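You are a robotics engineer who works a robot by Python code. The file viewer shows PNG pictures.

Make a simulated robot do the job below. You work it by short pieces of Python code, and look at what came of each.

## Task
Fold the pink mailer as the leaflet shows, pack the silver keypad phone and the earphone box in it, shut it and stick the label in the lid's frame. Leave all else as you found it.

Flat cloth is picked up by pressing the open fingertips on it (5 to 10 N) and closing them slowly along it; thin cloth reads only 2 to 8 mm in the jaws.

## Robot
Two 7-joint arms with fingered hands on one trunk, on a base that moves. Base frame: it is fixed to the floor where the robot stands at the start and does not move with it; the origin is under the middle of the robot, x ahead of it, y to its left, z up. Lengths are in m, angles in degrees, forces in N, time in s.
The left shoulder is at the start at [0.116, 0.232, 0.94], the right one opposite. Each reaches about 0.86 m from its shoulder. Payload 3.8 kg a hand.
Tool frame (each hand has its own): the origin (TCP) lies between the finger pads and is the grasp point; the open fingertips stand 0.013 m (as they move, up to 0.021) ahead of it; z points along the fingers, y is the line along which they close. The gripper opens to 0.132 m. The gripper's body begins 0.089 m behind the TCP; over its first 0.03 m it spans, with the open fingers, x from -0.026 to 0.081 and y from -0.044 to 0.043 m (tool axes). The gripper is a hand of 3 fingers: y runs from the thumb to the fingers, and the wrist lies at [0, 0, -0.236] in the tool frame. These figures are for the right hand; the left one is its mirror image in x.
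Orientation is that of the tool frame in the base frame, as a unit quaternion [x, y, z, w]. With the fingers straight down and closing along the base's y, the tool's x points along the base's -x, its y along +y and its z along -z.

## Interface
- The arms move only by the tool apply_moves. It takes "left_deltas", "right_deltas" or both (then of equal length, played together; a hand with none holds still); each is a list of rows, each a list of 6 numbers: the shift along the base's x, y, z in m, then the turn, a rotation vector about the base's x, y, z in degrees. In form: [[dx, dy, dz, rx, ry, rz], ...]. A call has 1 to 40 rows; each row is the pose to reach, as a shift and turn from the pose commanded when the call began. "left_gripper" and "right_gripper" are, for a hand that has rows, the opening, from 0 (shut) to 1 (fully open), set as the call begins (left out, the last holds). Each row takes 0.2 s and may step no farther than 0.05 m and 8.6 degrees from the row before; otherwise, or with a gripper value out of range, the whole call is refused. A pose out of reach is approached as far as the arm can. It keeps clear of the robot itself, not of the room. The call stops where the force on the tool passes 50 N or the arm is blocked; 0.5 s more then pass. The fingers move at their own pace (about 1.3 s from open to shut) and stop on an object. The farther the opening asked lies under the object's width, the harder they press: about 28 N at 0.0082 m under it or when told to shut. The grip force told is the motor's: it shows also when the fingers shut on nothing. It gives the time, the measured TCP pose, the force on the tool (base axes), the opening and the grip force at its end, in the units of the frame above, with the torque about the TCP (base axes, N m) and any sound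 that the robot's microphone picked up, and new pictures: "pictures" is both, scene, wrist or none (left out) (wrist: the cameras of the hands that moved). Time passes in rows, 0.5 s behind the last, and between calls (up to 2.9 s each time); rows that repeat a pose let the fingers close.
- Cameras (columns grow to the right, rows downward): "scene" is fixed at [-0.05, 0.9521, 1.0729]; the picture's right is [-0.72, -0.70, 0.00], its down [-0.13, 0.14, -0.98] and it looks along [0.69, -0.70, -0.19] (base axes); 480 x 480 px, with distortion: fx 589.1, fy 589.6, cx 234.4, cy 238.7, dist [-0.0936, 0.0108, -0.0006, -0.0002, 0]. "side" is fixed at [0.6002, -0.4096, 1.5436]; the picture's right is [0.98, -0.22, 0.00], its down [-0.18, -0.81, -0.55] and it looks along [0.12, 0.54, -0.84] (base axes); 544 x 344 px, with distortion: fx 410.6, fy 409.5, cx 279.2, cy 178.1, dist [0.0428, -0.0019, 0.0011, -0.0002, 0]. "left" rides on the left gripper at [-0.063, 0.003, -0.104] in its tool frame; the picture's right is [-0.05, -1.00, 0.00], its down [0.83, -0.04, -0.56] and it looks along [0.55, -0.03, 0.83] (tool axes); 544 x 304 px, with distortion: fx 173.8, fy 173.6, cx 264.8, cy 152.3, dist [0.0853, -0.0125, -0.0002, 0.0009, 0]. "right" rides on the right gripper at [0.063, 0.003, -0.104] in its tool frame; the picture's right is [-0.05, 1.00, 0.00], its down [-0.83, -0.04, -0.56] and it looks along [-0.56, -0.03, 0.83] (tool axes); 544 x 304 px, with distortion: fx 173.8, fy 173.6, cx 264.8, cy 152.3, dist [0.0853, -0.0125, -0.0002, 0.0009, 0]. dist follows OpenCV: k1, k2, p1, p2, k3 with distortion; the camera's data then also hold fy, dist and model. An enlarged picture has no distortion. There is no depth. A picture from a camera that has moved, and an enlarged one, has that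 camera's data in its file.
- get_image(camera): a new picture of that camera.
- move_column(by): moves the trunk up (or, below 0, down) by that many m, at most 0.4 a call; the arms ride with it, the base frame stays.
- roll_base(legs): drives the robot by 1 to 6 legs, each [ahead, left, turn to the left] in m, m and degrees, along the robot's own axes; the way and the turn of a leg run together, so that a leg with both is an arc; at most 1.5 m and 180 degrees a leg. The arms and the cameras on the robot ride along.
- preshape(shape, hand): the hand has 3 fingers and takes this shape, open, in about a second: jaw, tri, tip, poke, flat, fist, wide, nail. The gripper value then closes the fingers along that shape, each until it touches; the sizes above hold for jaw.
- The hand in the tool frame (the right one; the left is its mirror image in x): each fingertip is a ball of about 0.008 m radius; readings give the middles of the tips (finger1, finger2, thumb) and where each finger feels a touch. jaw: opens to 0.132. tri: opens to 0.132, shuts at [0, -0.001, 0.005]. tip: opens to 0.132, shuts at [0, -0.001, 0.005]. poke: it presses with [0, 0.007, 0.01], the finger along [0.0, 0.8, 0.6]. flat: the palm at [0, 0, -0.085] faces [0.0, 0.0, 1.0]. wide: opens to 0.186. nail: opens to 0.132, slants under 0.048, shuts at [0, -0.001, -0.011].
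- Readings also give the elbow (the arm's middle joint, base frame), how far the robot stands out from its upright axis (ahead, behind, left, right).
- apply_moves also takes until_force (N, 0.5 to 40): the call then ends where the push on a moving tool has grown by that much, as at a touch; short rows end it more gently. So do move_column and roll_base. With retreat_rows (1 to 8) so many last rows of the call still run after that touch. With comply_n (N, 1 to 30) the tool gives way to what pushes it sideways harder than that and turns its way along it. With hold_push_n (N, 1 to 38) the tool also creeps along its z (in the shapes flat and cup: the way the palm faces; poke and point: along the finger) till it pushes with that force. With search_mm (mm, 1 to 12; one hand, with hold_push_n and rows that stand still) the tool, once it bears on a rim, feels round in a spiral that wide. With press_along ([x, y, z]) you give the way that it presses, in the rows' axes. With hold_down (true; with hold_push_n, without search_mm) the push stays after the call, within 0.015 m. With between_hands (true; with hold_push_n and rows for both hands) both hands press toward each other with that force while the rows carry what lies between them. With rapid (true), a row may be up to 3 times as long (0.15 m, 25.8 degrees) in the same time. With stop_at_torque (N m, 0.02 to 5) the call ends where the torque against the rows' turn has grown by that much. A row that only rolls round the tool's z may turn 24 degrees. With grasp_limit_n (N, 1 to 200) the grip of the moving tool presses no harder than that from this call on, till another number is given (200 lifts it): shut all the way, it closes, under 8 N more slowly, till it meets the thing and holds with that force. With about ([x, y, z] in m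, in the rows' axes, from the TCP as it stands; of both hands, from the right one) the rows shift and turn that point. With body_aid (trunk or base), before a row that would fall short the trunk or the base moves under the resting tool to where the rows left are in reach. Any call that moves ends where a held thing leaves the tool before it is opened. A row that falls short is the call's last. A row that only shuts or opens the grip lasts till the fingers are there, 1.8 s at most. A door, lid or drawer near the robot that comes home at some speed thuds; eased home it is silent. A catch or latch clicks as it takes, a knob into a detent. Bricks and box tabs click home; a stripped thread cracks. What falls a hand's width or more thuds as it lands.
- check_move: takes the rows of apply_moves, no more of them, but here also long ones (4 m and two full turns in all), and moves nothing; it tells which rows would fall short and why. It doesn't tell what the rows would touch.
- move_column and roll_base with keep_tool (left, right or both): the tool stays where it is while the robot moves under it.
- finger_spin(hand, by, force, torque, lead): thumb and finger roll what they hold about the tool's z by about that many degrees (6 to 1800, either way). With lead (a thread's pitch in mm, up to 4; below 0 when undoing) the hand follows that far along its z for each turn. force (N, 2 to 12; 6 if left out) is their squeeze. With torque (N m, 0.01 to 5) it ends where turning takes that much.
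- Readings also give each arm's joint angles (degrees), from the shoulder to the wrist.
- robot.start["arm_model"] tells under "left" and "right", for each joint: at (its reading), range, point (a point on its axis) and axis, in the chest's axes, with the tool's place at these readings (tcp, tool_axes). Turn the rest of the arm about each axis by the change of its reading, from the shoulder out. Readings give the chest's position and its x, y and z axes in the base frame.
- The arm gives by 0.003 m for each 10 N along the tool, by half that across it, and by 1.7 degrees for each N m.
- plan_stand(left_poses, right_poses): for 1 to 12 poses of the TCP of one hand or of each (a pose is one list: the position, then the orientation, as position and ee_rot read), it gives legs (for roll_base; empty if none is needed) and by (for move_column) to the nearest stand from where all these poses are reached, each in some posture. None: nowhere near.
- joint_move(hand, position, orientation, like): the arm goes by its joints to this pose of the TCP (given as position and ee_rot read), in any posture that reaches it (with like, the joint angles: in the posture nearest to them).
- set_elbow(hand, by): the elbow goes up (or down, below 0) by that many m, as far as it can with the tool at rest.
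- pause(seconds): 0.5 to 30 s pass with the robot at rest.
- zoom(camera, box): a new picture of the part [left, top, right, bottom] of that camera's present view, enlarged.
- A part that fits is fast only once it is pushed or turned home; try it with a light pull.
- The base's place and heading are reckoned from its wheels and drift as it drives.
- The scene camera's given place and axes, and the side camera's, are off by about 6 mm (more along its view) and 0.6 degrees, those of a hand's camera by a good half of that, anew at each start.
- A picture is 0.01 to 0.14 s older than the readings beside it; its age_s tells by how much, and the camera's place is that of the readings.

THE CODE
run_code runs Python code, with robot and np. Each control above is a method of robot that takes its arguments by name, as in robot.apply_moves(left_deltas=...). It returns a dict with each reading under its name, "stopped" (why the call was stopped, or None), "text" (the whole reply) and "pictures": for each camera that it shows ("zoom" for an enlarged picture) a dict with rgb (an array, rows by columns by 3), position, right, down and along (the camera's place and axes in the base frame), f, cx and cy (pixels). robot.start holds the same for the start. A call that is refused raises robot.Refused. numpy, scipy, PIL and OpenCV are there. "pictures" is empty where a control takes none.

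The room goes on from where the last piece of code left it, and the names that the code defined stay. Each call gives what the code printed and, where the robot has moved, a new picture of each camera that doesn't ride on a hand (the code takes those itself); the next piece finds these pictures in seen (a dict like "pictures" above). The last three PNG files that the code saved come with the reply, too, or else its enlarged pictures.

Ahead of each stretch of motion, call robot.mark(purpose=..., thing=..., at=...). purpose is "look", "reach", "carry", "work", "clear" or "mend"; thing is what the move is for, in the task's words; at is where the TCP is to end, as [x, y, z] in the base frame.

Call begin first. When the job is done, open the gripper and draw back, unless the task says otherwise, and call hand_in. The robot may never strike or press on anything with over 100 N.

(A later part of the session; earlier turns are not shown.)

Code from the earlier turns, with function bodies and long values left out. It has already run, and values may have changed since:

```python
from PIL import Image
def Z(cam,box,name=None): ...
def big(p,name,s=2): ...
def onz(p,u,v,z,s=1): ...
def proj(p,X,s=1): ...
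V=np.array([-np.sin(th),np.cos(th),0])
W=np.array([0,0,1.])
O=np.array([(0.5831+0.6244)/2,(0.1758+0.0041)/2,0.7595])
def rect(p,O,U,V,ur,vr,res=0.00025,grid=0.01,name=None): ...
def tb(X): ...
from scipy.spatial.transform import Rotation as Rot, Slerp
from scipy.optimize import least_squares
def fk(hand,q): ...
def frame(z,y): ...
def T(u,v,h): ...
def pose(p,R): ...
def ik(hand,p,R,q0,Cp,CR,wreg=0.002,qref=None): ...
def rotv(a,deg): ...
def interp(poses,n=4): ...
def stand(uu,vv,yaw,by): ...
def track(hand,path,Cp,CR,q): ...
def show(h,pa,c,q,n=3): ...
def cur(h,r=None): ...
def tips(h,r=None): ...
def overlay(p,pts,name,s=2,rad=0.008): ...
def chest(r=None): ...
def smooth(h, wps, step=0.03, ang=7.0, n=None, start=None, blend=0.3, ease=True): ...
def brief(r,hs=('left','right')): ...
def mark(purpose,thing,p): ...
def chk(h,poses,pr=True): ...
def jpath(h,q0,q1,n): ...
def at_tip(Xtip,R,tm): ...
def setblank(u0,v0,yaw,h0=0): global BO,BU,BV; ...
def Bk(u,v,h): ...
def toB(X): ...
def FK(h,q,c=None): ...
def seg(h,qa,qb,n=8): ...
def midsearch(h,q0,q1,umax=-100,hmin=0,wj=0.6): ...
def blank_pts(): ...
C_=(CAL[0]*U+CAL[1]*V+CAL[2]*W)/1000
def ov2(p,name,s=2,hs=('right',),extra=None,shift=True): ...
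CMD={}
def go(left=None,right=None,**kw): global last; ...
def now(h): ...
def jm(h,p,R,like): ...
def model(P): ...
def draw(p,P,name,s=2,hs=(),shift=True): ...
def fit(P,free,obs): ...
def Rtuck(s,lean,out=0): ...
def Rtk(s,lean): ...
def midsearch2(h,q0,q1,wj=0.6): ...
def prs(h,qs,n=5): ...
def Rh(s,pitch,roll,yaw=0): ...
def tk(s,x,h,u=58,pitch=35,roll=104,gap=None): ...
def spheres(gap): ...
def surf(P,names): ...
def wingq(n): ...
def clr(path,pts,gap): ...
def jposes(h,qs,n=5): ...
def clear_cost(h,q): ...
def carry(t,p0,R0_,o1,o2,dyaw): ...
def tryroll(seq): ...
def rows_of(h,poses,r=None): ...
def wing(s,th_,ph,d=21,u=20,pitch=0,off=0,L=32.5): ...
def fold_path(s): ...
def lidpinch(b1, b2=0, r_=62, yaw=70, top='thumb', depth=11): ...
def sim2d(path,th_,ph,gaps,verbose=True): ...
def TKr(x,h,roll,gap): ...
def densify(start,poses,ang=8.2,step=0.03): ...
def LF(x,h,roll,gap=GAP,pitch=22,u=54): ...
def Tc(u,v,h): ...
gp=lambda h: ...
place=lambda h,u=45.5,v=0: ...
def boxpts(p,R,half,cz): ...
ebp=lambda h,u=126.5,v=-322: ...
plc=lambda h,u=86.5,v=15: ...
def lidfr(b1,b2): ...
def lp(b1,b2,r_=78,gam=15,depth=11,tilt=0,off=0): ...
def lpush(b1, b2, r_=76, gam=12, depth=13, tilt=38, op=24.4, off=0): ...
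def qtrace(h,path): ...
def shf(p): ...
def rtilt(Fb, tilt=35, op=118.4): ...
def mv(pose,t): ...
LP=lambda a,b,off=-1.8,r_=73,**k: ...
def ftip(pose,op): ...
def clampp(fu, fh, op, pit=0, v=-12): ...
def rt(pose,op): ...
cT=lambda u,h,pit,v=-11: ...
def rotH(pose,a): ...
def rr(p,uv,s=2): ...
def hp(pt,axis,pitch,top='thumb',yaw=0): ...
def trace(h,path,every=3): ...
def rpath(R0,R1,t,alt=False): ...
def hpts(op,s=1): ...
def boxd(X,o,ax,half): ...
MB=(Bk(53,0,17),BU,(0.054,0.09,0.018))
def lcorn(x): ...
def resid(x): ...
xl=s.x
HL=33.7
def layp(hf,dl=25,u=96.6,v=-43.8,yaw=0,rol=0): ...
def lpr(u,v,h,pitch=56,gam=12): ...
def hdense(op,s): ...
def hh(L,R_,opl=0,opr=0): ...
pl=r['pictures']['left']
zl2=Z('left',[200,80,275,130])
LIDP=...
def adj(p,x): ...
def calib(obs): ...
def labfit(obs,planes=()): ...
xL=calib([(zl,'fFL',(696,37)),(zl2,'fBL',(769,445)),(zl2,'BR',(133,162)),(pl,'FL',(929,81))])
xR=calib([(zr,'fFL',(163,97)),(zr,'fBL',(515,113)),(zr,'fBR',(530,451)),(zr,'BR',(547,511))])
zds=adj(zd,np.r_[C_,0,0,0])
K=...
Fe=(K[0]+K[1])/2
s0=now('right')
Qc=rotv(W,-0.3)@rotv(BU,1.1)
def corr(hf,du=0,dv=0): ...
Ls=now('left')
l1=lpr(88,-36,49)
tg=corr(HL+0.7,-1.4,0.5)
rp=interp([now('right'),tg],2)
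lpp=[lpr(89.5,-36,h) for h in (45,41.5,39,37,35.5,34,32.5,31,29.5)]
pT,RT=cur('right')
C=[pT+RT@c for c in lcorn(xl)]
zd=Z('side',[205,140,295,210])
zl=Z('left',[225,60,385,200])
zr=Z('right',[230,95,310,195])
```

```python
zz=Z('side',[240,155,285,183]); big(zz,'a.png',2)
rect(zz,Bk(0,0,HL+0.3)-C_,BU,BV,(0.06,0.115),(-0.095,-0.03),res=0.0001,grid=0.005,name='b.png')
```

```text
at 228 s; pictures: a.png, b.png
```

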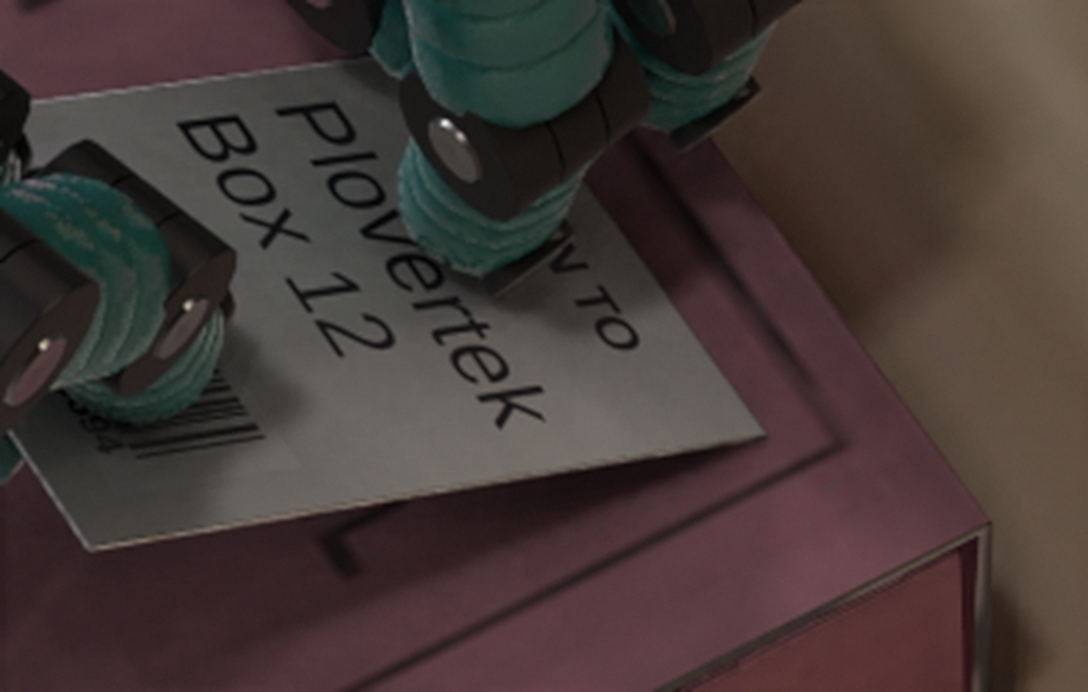

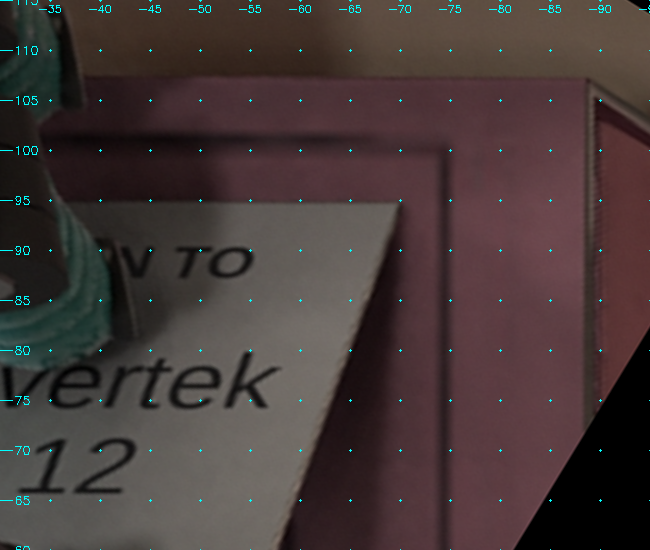

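```python
CMD['right']=tg; s0_=tg; Ls=cur('left'); CMD['left']=Ls
d_=BU*0.0024+BV*0.0003+W*0.0002
mark('carry','label',tg[0]+d_)
r=go(right=[(tg[0]+d_*0.5,tg[1]),(tg[0]+d_,tg[1])],left=[(Ls[0]+BU*0.0012+W*0.0005,Ls[1]),(Ls[0]+BU*0.0024+W*0.0007,Ls[1])])
zz=Z('side',[240,155,285,183])
rect(zz,Bk(0,0,HL+0.3)-C_,BU,BV,(0.06,0.115),(-0.095,-0.03),res=0.0001,grid=0.005,name='b.png')
zd=Z('side',[205,140,295,210]); big(zd,'a.png',2)
print([toB(x).round(1) for x in tips('left')],[toB(x).round(1) for x in tips('right')])
```

```text
t 228.7 stopped: None
left uvh [81.1  7.  58. ] F(uvw) [-0.4 -0.  -0.6] tq [-0.02, 0.0, -0.02] w 0.0 g 9.3 q [85.3, 34.6, -36.9, 94.1, 68.4, -81.9, -10.4]
right uvh [23.5 -3.6 70.6] F(uvw) [0.2 0.7 0.7] tq [0.03, -0.02, 0.02] w 0.0 g 11.7 q [39.7, 28.3, -21.8, 137.4, 10.7, -66.1, 33.2]
  > right_touch: [[0.0112, 0.0005, 0.0037], [-0.0113, 0.0004, 0.0042], [0.0001, -0.0011, 0.0035]]
  > left joints allow a turn about the tool's z of: [160.0, -210.0]
  > right joints allow a turn about the tool's z of: [90.0, -330.0]
[array([ 81.9, -48.2,  53.6]), array([104.7, -42.1,  53.9]), array([ 91.5, -37.7,  51.9])] [array([ 34.7, -32.3,  74.4]), array([ 43.8, -54.5,  71. ]), array([ 33.1, -43.1,  61.6])]
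at 229 s; pictures: scene, side, b.png, a.png
```

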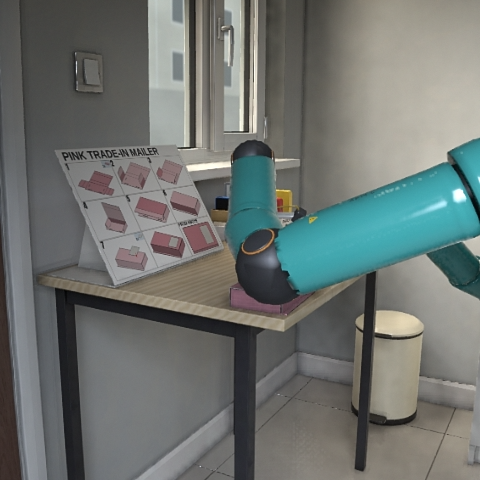

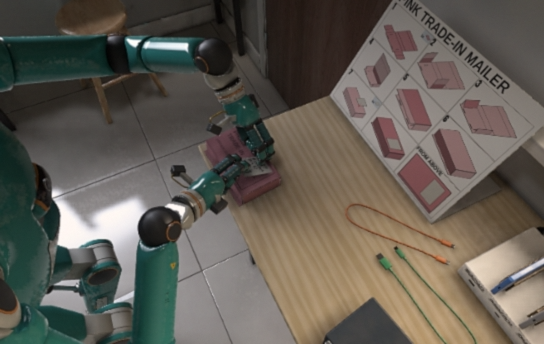

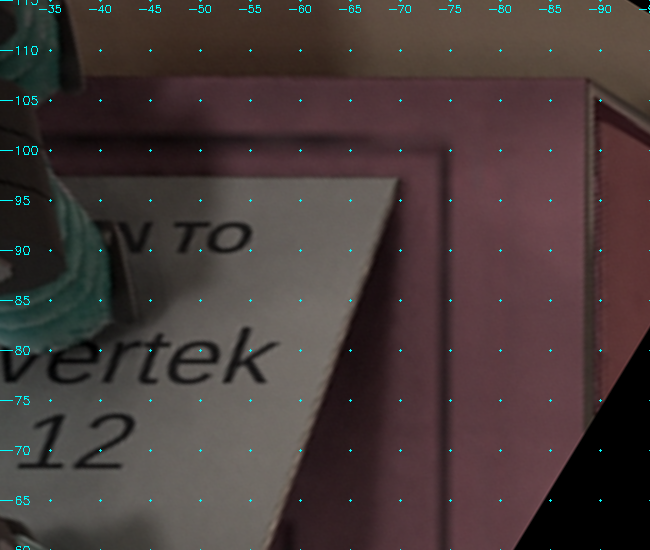

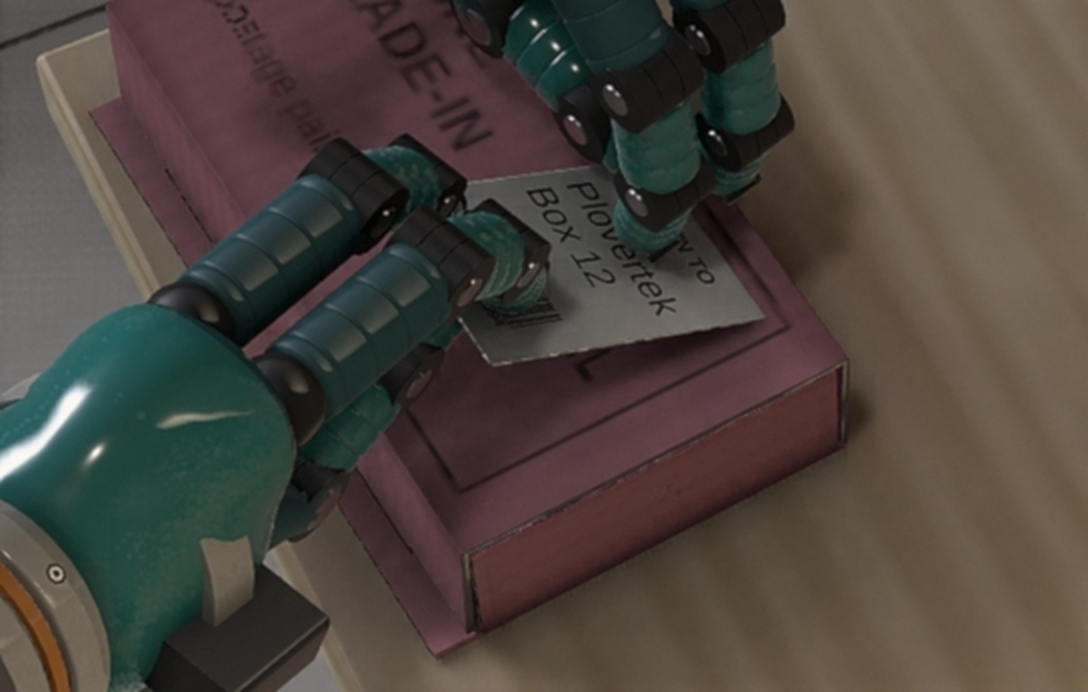

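```python
Ls=now('left')
mark('work','label',Ls[0]-W*0.003)
r=go(left=[Ls]*5,hold_push_n=3,press_along=[0,0,-1],hold_down=True,pictures='wrist')
zz=Z('side',[240,155,285,183])
rect(zz,Bk(0,0,HL+0.3)-C_,BU,BV,(0.06,0.115),(-0.095,-0.03),res=0.0001,grid=0.005,name='b.png')
zl=Z('left',[225,60,385,200]); big(zl,'l.png',2)
print([toB(x).round(1) for x in tips('left')],[toB(x).round(1) for x in tips('right')])
```

```text
t 229.8 stopped: None
left uvh [81.1  8.3 57.3] F(uvw) [1.  0.7 2.8] tq [-0.06, 0.05, 0.04] w 0.0 g 4.7 q [85.2, 34.6, -36.9, 94.1, 68.3, -81.7, -10.6]
right uvh [23.1 -3.6 70.3] F(uvw) [-0.6 -0.4 -0.7] tq [0.03, 0.03, -0.01] w 0.0 g 11.7 q [39.6, 28.3, -21.8, 137.4, 10.7, -66.1, 33.2]
  > left_mean force: [0.34, 0.3, 2.08]
  > left_still pressing with: 3
  > left_touch: [[-0.0119, 0.0011, 0.0095], -, -]
  > right_mean force: [0.0, -0.23, -0.35]
  > right_touch: [[0.0113, 0.0013, 0.0041], [-0.0121, 0.0, 0.0038], [0.0004, -0.0014, 0.0045]]
  > left joints allow a turn about the tool's z of: [160.0, -210.0]
[array([ 82. , -46.9,  52.9]), array([104.8, -40.8,  53.2]), array([ 92.3, -36.8,  49.7])] [array([ 33.7, -32.8,  73.2]), array([ 43.5, -54.5,  70.7]), array([ 32.7, -43.1,  61.3])]
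at 232 s; pictures: scene, side, b.png, l.png
```

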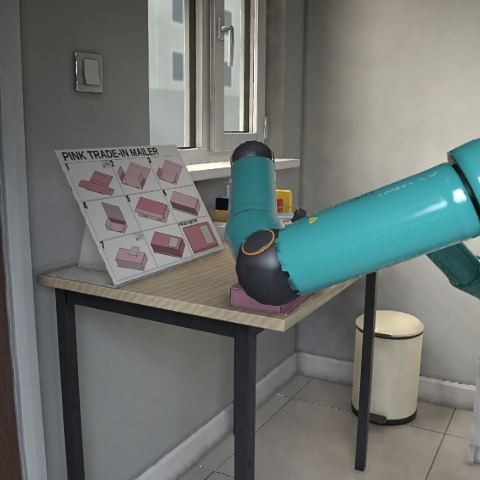

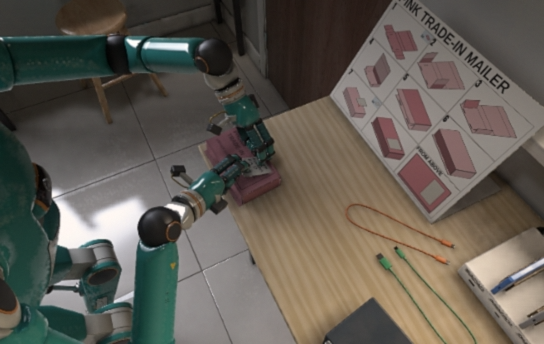

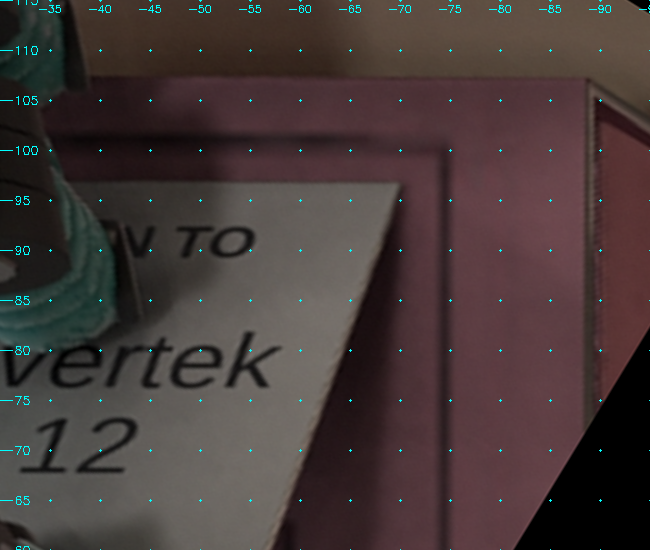

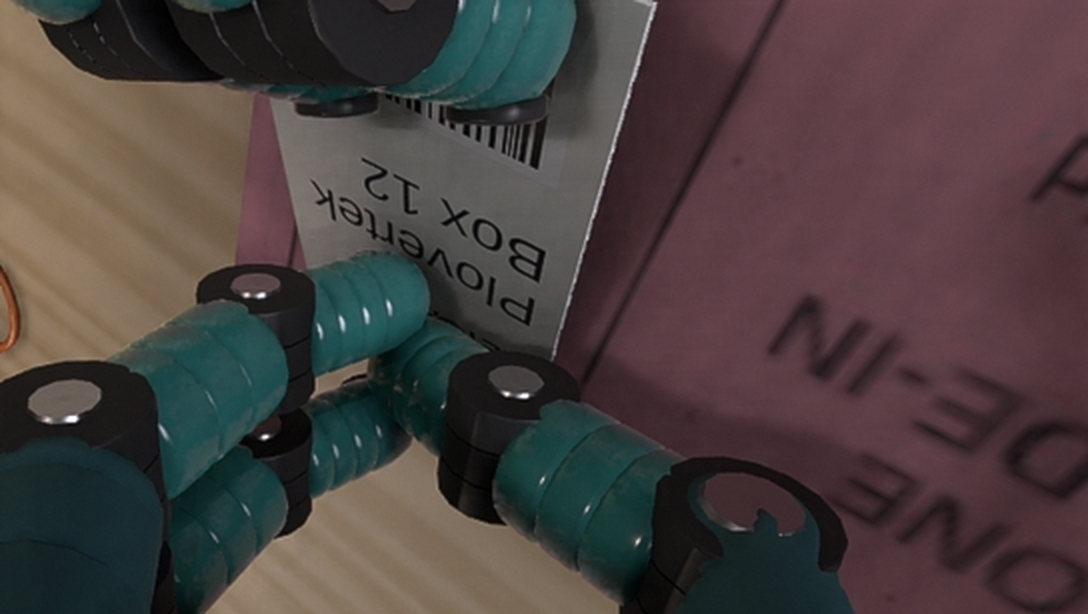

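```python
s0=now('right'); s0=CMD.get('right',s0)
wd=[(s0[0]-BU*a/1000-W*b/1000,rotv(W,c)@s0[1]) for a,b,c in ((0,0,0),(2,0.5,0),(6,1.5,0.3),(11,3,0.8),(16,4,1.5),(21,4.5,2.5),(26,4.5,3.5),(31,4,4.5),(35,3,5.5))]
t=chk('right',wd)
if 'every' in t:
    mark('clear','label',wd[-1][0])
    r=go(right=wd,right_gripper=0.07,pictures='wrist')
    zd=Z('side',[205,140,295,210]); big(zd,'a.png',2)
    rect(zd,Bk(0,0,HL+0.3)-C_,BU,BV,(0.0,0.115),(-0.095,0.0),res=0.00015,grid=0.01,name='b.png')
    zr=Z('right',[200,80,340,200]); big(zr,'r.png',2)
    print([toB(x).round(1) for x in tips('left')],[toB(x).round(1) for x in tips('right')])
```

```text
every row is in reach
t 237.0 stopped: None
left uvh [79.4  9.8 51.2] F(uvw) [-0.7 -1.1 -0.6] tq [0.01, 0.02, -0.02] w 0.0 g 10.4 q [84.6, 34.6, -37.1, 94.1, 67.9, -81.3, -10.8]
right uvh [-12.7  -7.1  65.8] F(uvw) [-0.3 -0.5 -0.4] tq [0.03, 0.0, 0.03] w 0.0086 g 0.0 q [35.0, 33.1, -21.3, 142.0, 16.3, -62.4, 31.2]
  > left_still pressing with: 3
  > right joints allow a turn about the tool's z of: [100.0, -320.0]
[array([ 79.2, -43.1,  46.6]), array([103.6, -38.2,  46.8]), array([ 89.9, -35.5,  44.4])] [array([  2. , -32.3,  76. ]), array([ 11.2, -53.3,  69.9]), array([ -4.8, -43.7,  50.3])]
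at 237 s; pictures: scene, side, a.png, b.png, r.png
```

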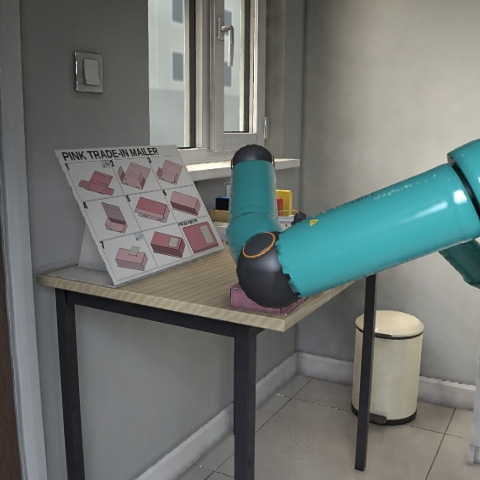

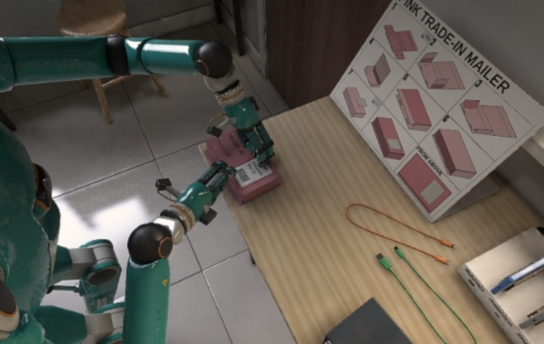

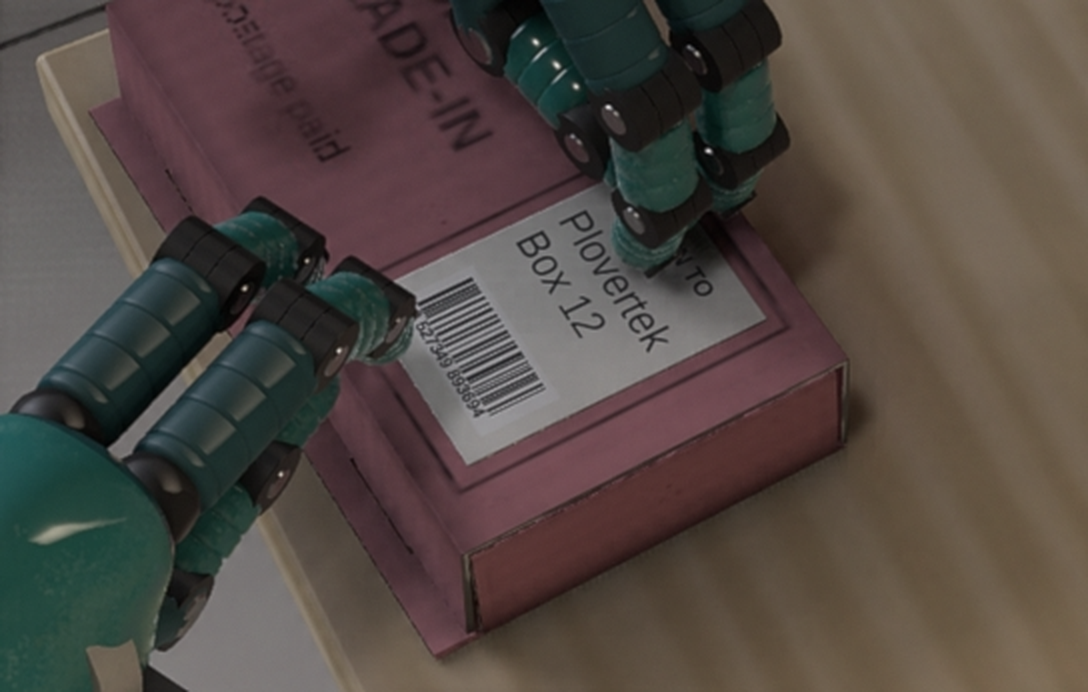

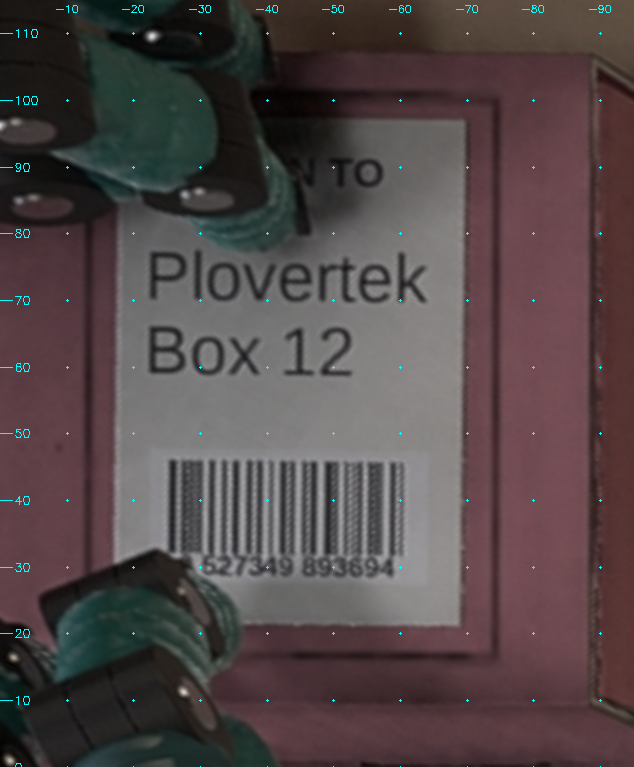

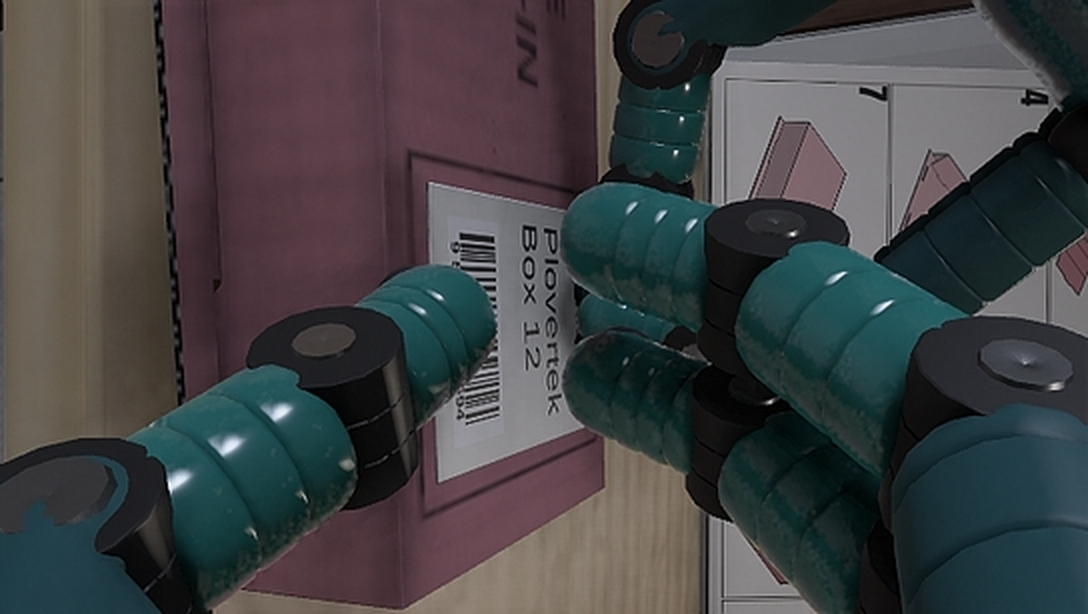

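```python
s0=now('right')
rest=(Tc(-15,-215,150),rotv(W,24)@s0[1])
rp=smooth('right',[(s0[0]+W*0.035-V*0.04,rotv(W,6)@s0[1]),rest],start=s0,step=0.035,blend=0.6)
t=chk('right',rp)
for p,R in rp[:4]:
    X=p+hpts(30)@R.T; print('mailer %.0f'%boxd(X,*MB),end=' ')
if 'every' in t:
    mark('clear','label',rest[0])
    r=go(right=rp,right_gripper=0.6)
    Ls=cur('left'); CMD['left']=Ls
    st=[Ls]*5+[(Ls[0]-BV*x/1000,Ls[1]) for x in (3,9,15,20,22)]
    mark('work','label',st[-1][0])
    r=go(left=st,hold_push_n=7,press_along=[0,0,-1],pictures='wrist')
    zd=Z('side',[205,140,295,210]); big(zd,'a.png',2)
    rect(zd,Bk(0,0,HL+0.3)-C_,BU,BV,(0.0,0.115),(-0.095,0.0),res=0.00015,grid=0.01,name='b.png')
    print([toB(x).round(1) for x in tips('left')])
```

```text
every row is in reach
mailer 10 mailer 29 mailer 45 mailer 65 t 239.3 stopped: None
left uvh [80.2  7.8 50.8] F(uvw) [ 0.4 -0.3  2.4] tq [-0.01, -0.01, 0.01] w 0.0 g 10.2 q [84.5, 34.6, -37.1, 94.1, 67.9, -81.2, -10.9]
right uvh [ -15.7 -215.1  150.2] F(uvw) [ 0.7 -0.5 -0.8] tq [0.03, -0.01, 0.02] w 0.0782 g 0.0 q [16.7, 66.4, 25.0, 119.9, 115.2, -55.7, -31.7]
  > left_still pressing with: 3
  > right joints allow a turn about the tool's z of: [240.0, -150.0]
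t 241.7 stopped: None
left uvh [ 80.9 -13.3  48.6] F(uvw) [0.  2.3 6.1] tq [-0.01, 0.01, -0.02] w 0.0 g 10.2 q [86.3, 31.6, -38.6, 91.4, 66.3, -80.8, -10.0]
right uvh [ -15.7 -215.   150.3] F(uvw) [ 0.9  0.3 -0.5] tq [-0.01, -0.01, -0.03] w 0.0782 g 0.0 q [16.7, 66.4, 25.0, 119.9, 115.1, -55.6, -31.7]
  > left_touch: [-, -, [-0.0008, -0.0005, 0.0068]]
  > left joints allow a turn about the tool's z of: [160.0, -230.0]
[array([ 79.4, -67.8,  43.6]), array([102.7, -62.8,  44.4]), array([ 89.6, -59.5,  43.4])]
at 242 s; pictures: scene, side, a.png, b.png
```

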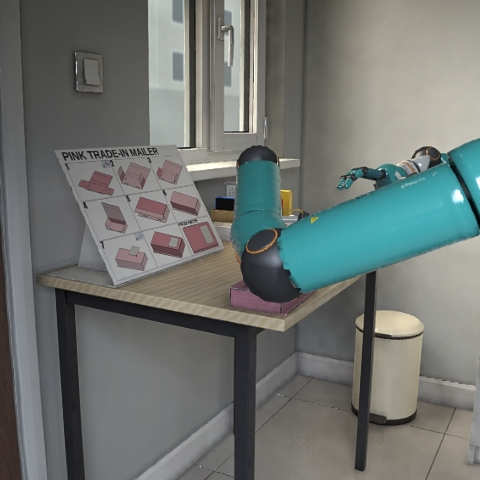

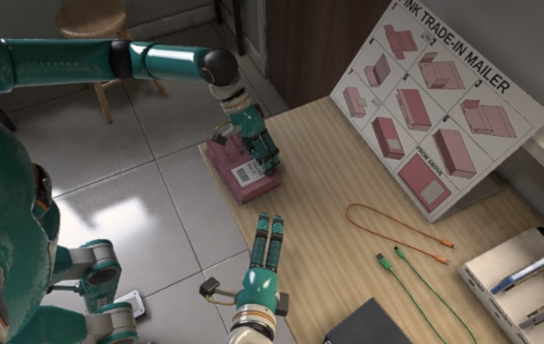

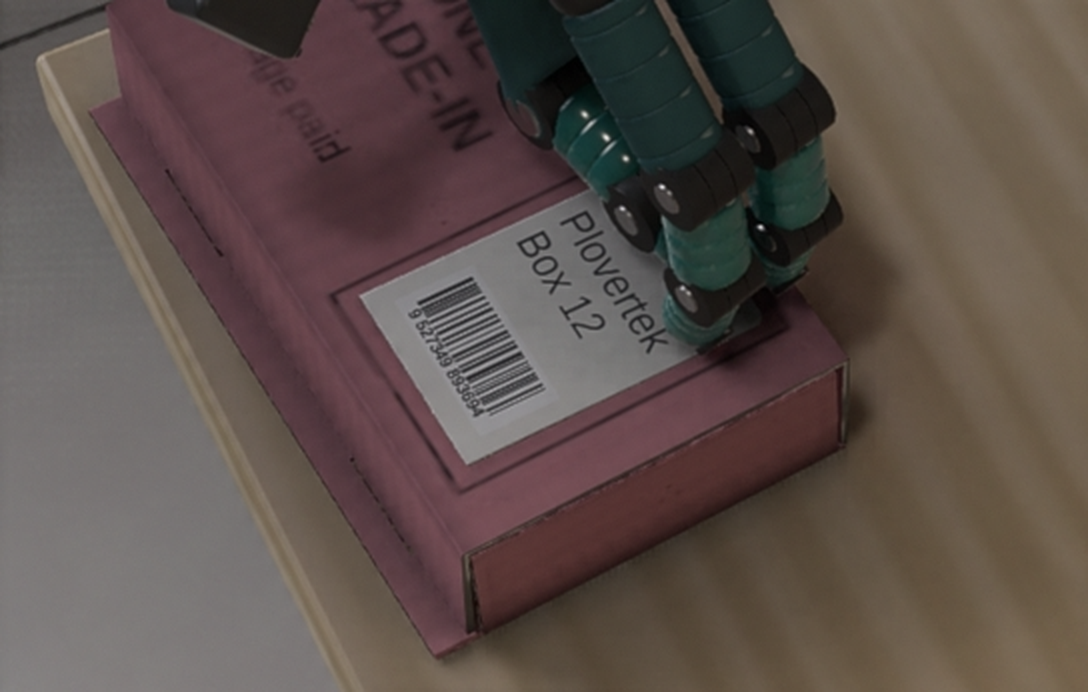

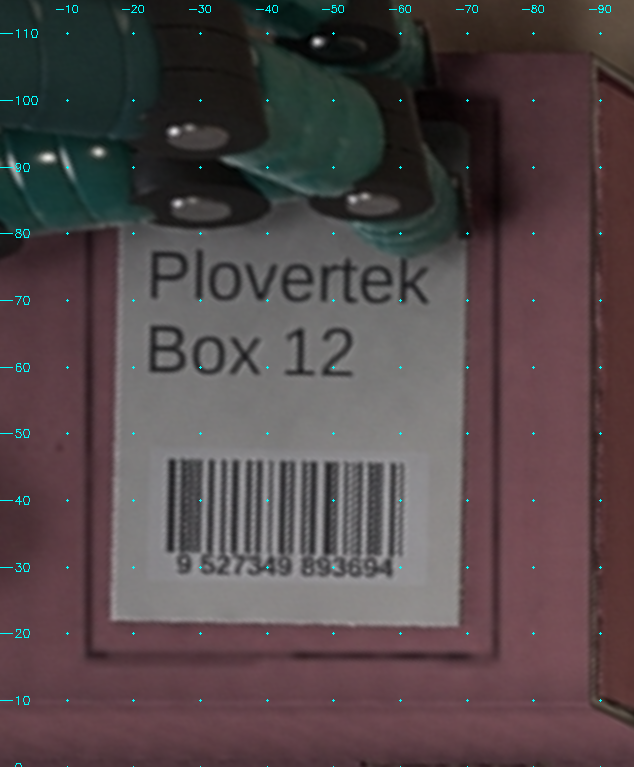

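```python
Ls=cur('left'); CMD['left']=Ls
rel=[(-61,1),(-61,37),(0,37),(-8,19),(-32,19)]
wps=[(Ls[0]+BU*a/1000+BV*b/1000,Ls[1]) for a,b in rel]
st=smooth('left',wps,start=Ls,step=0.009,blend=0.2)
print(len(st)); t=chk('left',st)
if 'every' in t:
    mark('work','label',st[-1][0])
    r=go(left=st,hold_push_n=7,press_along=[0,0,-1])
    Lc=cur('left'); CMD['left']=Lc
    r=go(left=[Lc]*8,hold_push_n=13,press_along=[0,0,-1],pictures='wrist')
    zd=Z('side',[205,140,295,210]); big(zd,'a.png',2)
    rect(zd,Bk(0,0,HL+0.3)-C_,BU,BV,(0.0,0.115),(-0.095,0.0),res=0.00015,grid=0.01,name='b.png')
    print([toB(x).round(1) for x in tips('left')])
```

```text
24
every row is in reach
t 247.0 stopped: None
left uvh [49.4  2.4 48.1] F(uvw) [ 2.7 -0.3  6. ] tq [-0.03, -0.01, 0.03] w 0.0 g 5.3 q [82.4, 34.8, -37.7, 101.0, 65.7, -82.2, -5.6]
right uvh [ -15.6 -215.1  150.2] F(uvw) [ 0.1 -0.2  1. ] tq [-0.02, 0.01, -0.03] w 0.0782 g 0.0 q [16.7, 66.4, 25.0, 119.9, 115.1, -55.6, -31.7]
  > left_touch: [-, -, [-0.001, 0.001, 0.0071]]
  > left joints allow a turn about the tool's z of: [170.0, -210.0]
t 248.8 stopped: None
left uvh [49.3  2.7 47.7] F(uvw) [ 2.1  0.2 11.6] tq [-0.1, -0.01, 0.0] w 0.0 g 5.1 q [82.1, 34.9, -37.6, 101.2, 65.7, -81.9, -5.8]
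right uvh [ -15.9 -215.1  150.4] F(uvw) [-0.4  0.5  0.2] tq [-0.06, -0.02, 0.02] w 0.0782 g 0.1 q [16.7, 66.4, 25.0, 119.9, 115.1, -55.6, -31.7]
  > left_mean force: [1.68, 1.63, 11.69]
  > left_touch: [-, -, [-0.0013, 0.0012, 0.0071]]
  > right_mean force: [0.06, 0.12, -0.1]
  > left joints allow a turn about the tool's z of: [170.0, -210.0]
[array([ 50.3, -51.3,  44. ]), array([ 73.4, -44. ,  43.4]), array([ 60.4, -41.9,  43.5])]
at 249 s; pictures: scene, side, a.png, b.png
```

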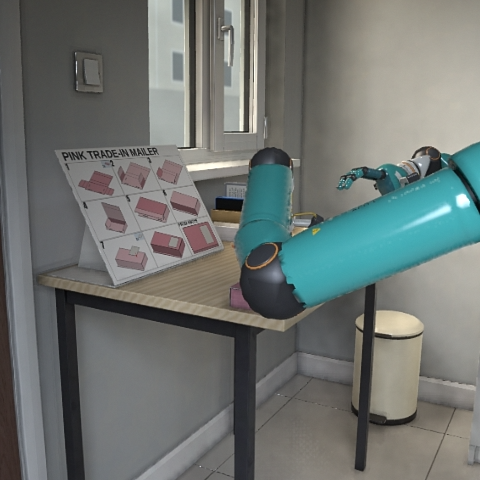

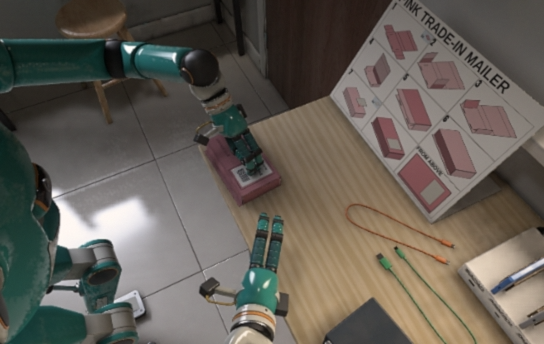

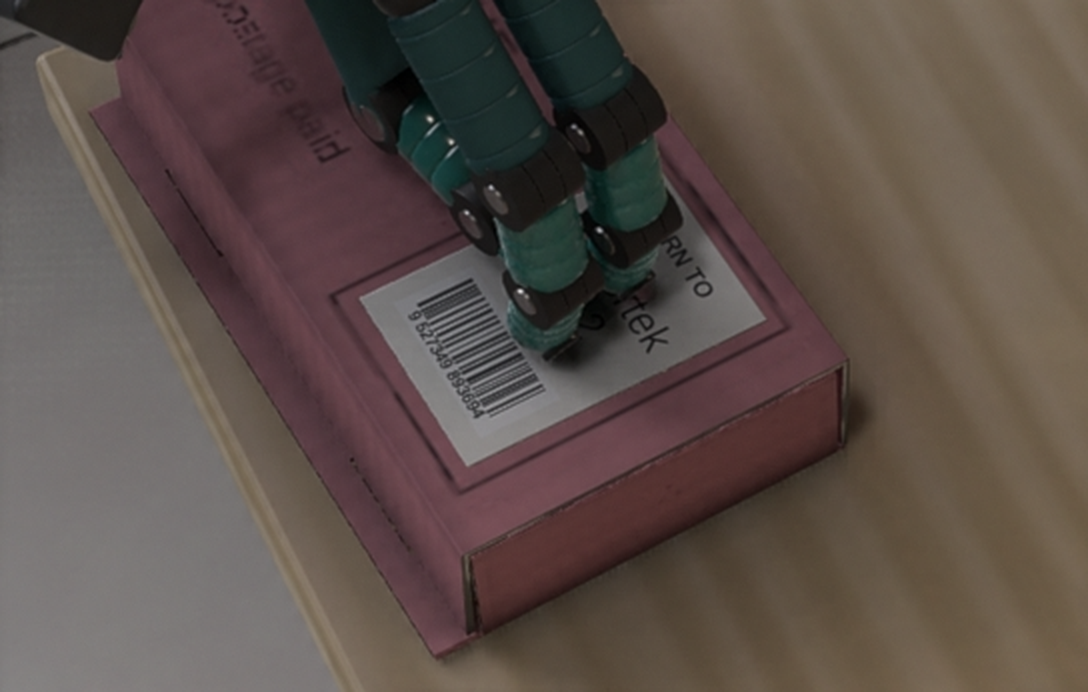

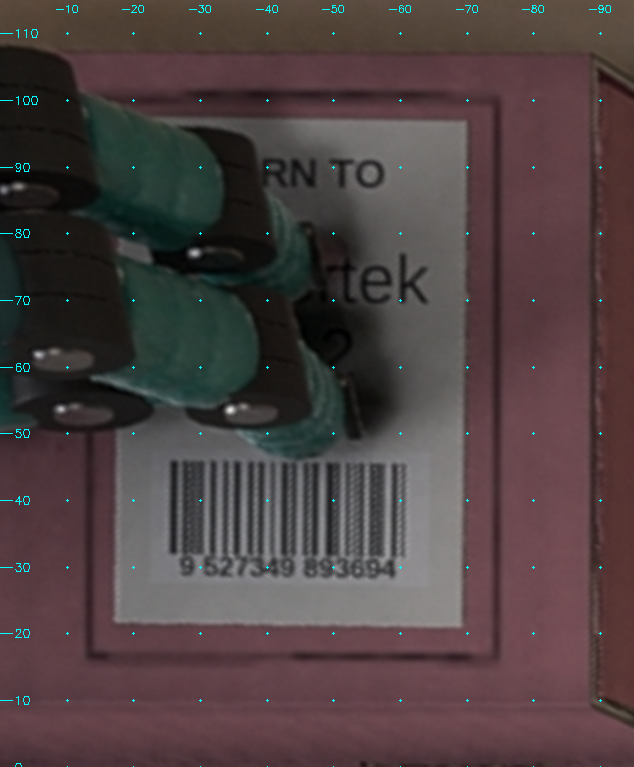

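```python
Lc=cur('left'); CMD['left']=Lc
lift=[(Lc[0]+W*x/1000+BV*y/1000,Lc[1]) for x,y in ((-1,0),(2,0),(7,0.5),(16,3),(30,9))]
fin=lpr(25,150,120,pitch=35,gam=15)
rp=smooth('left',[(Lc[0]+W*0.065+BV*0.06-BU*0.008,rpath(Lc[1],fin[1],0.35)),fin],start=lift[-1],step=0.035,blend=0.6)
t=chk('left',lift+rp)
if 'every' in t:
    mark('clear','label',fin[0])
    r=go(left=lift)
    r=go(left=rp,left_gripper=0.6,pictures='wrist')
    big(r['pictures']['left'],'l.png')
    zd=Z('side',[190,110,290,215]); big(zd,'a.png',2)
    zd=Z('side',[205,140,295,210])
    rect(zd,Bk(0,0,HL+0.3)-C_,BU,BV,(0.0,0.115),(-0.095,0.0),res=0.00015,grid=0.01,name='b.png')
```

```text
every row is in reach
t 250.3 stopped: None
left uvh [48.2 12.2 70. ] F(uvw) [0.1 0.2 0.3] tq [-0.02, 0.0, 0.0] w 0.0 g 9.9 q [83.9, 36.4, -35.9, 102.5, 68.3, -84.9, -4.7]
right uvh [ -15.4 -215.1  150.3] F(uvw) [ 0.6  0.1 -0.2] tq [-0.01, 0.0, 0.0] w 0.0782 g 0.1 q [16.7, 66.5, 25.0, 119.9, 115.1, -55.6, -31.6]
  > left joints allow a turn about the tool's z of: [170.0, -200.0]
t 252.6 stopped: None
left uvh [ -5.5 194.1 134. ] F(uvw) [-0.3 -0.7 -0.3] tq [0.01, -0.03, -0.03] w 0.0776 g 0.0 q [48.2, 59.4, 1.9, 123.3, 93.0, -72.5, -21.1]
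right uvh [ -15.4 -215.2  150.2] F(uvw) [-0.6 -0.7 -1.1] tq [0.0, 0.01, 0.0] w 0.0782 g 0.1 q [16.7, 66.4, 25.0, 119.9, 115.1, -55.6, -31.7]
  > left joints allow a turn about the tool's z of: [150.0, -190.0]
at 253 s; pictures: scene, side, l.png, a.png, b.png
```

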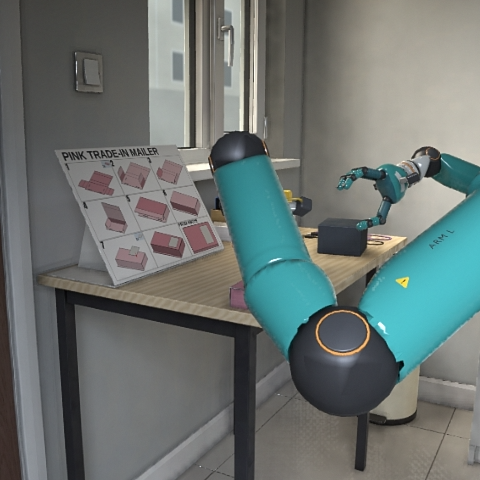

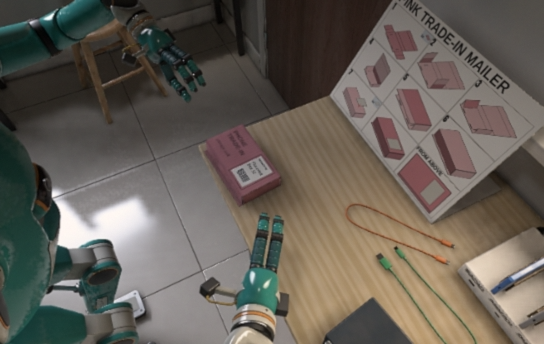

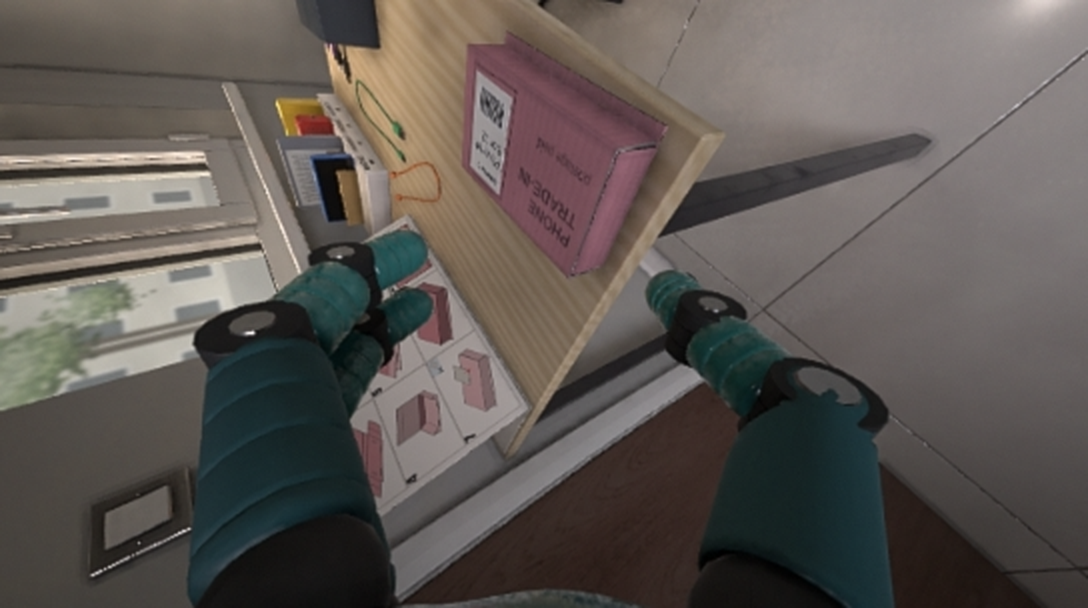

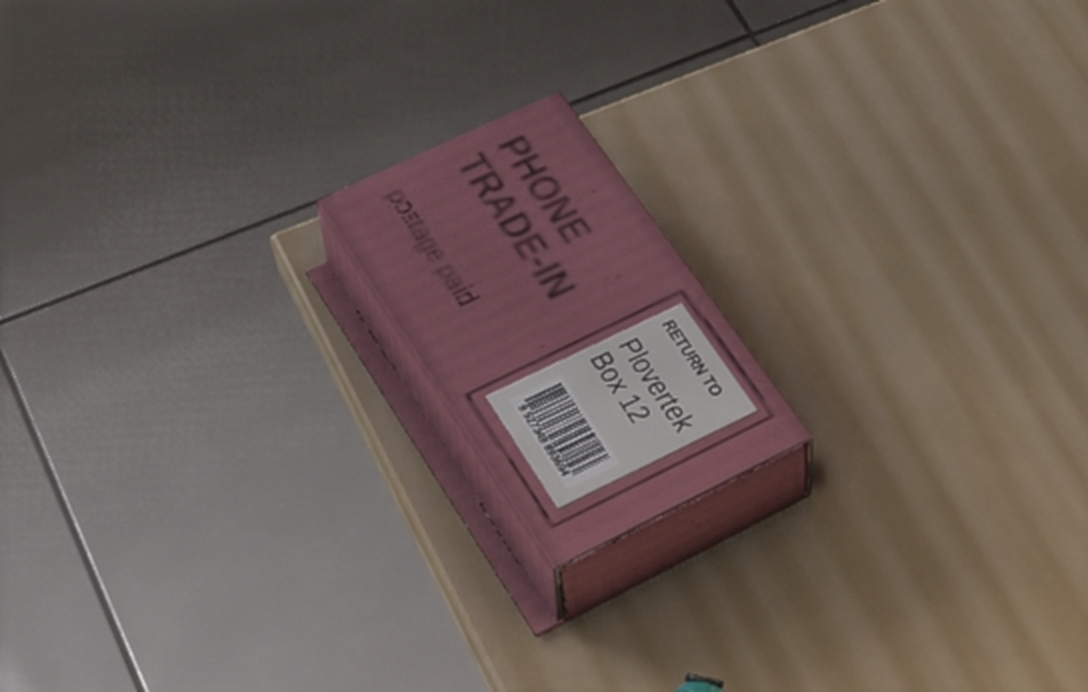

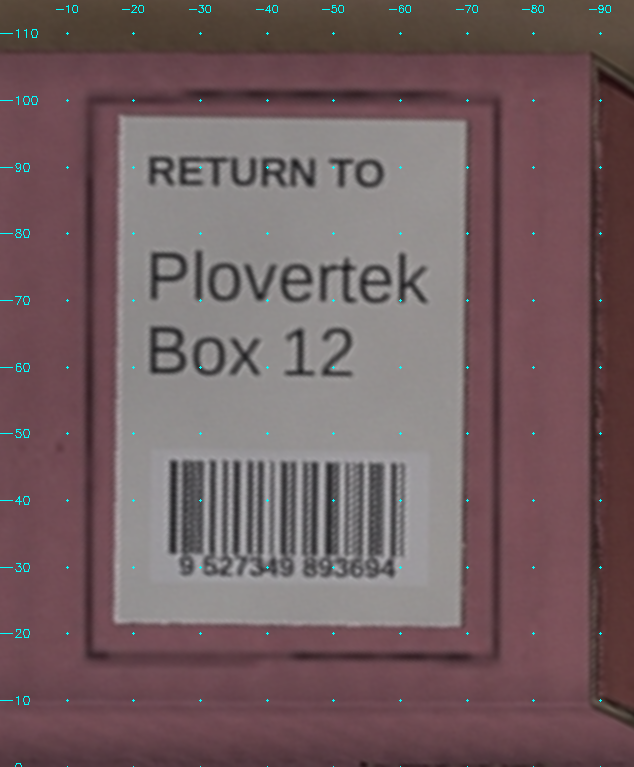

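```python
r=robot.pause(seconds=4); print([(k,r[k]) for k in r if 'hear' in k])
zl=Z('left',[225,5,365,145]); big(zl,'l.png',2)
zl=Z('left',[275,35,345,90]); big(zl,'a.png',2)
sd=robot.get_image(camera='side')['pictures']['side']
st=robot.start['pictures']['side']['rgb']
Image.fromarray(np.vstack([st,sd['rgb']])).resize((1088,1376)).save('s.png')
```

```text
[]
at 257 s; pictures: scene, side, l.png, a.png, s.png
```

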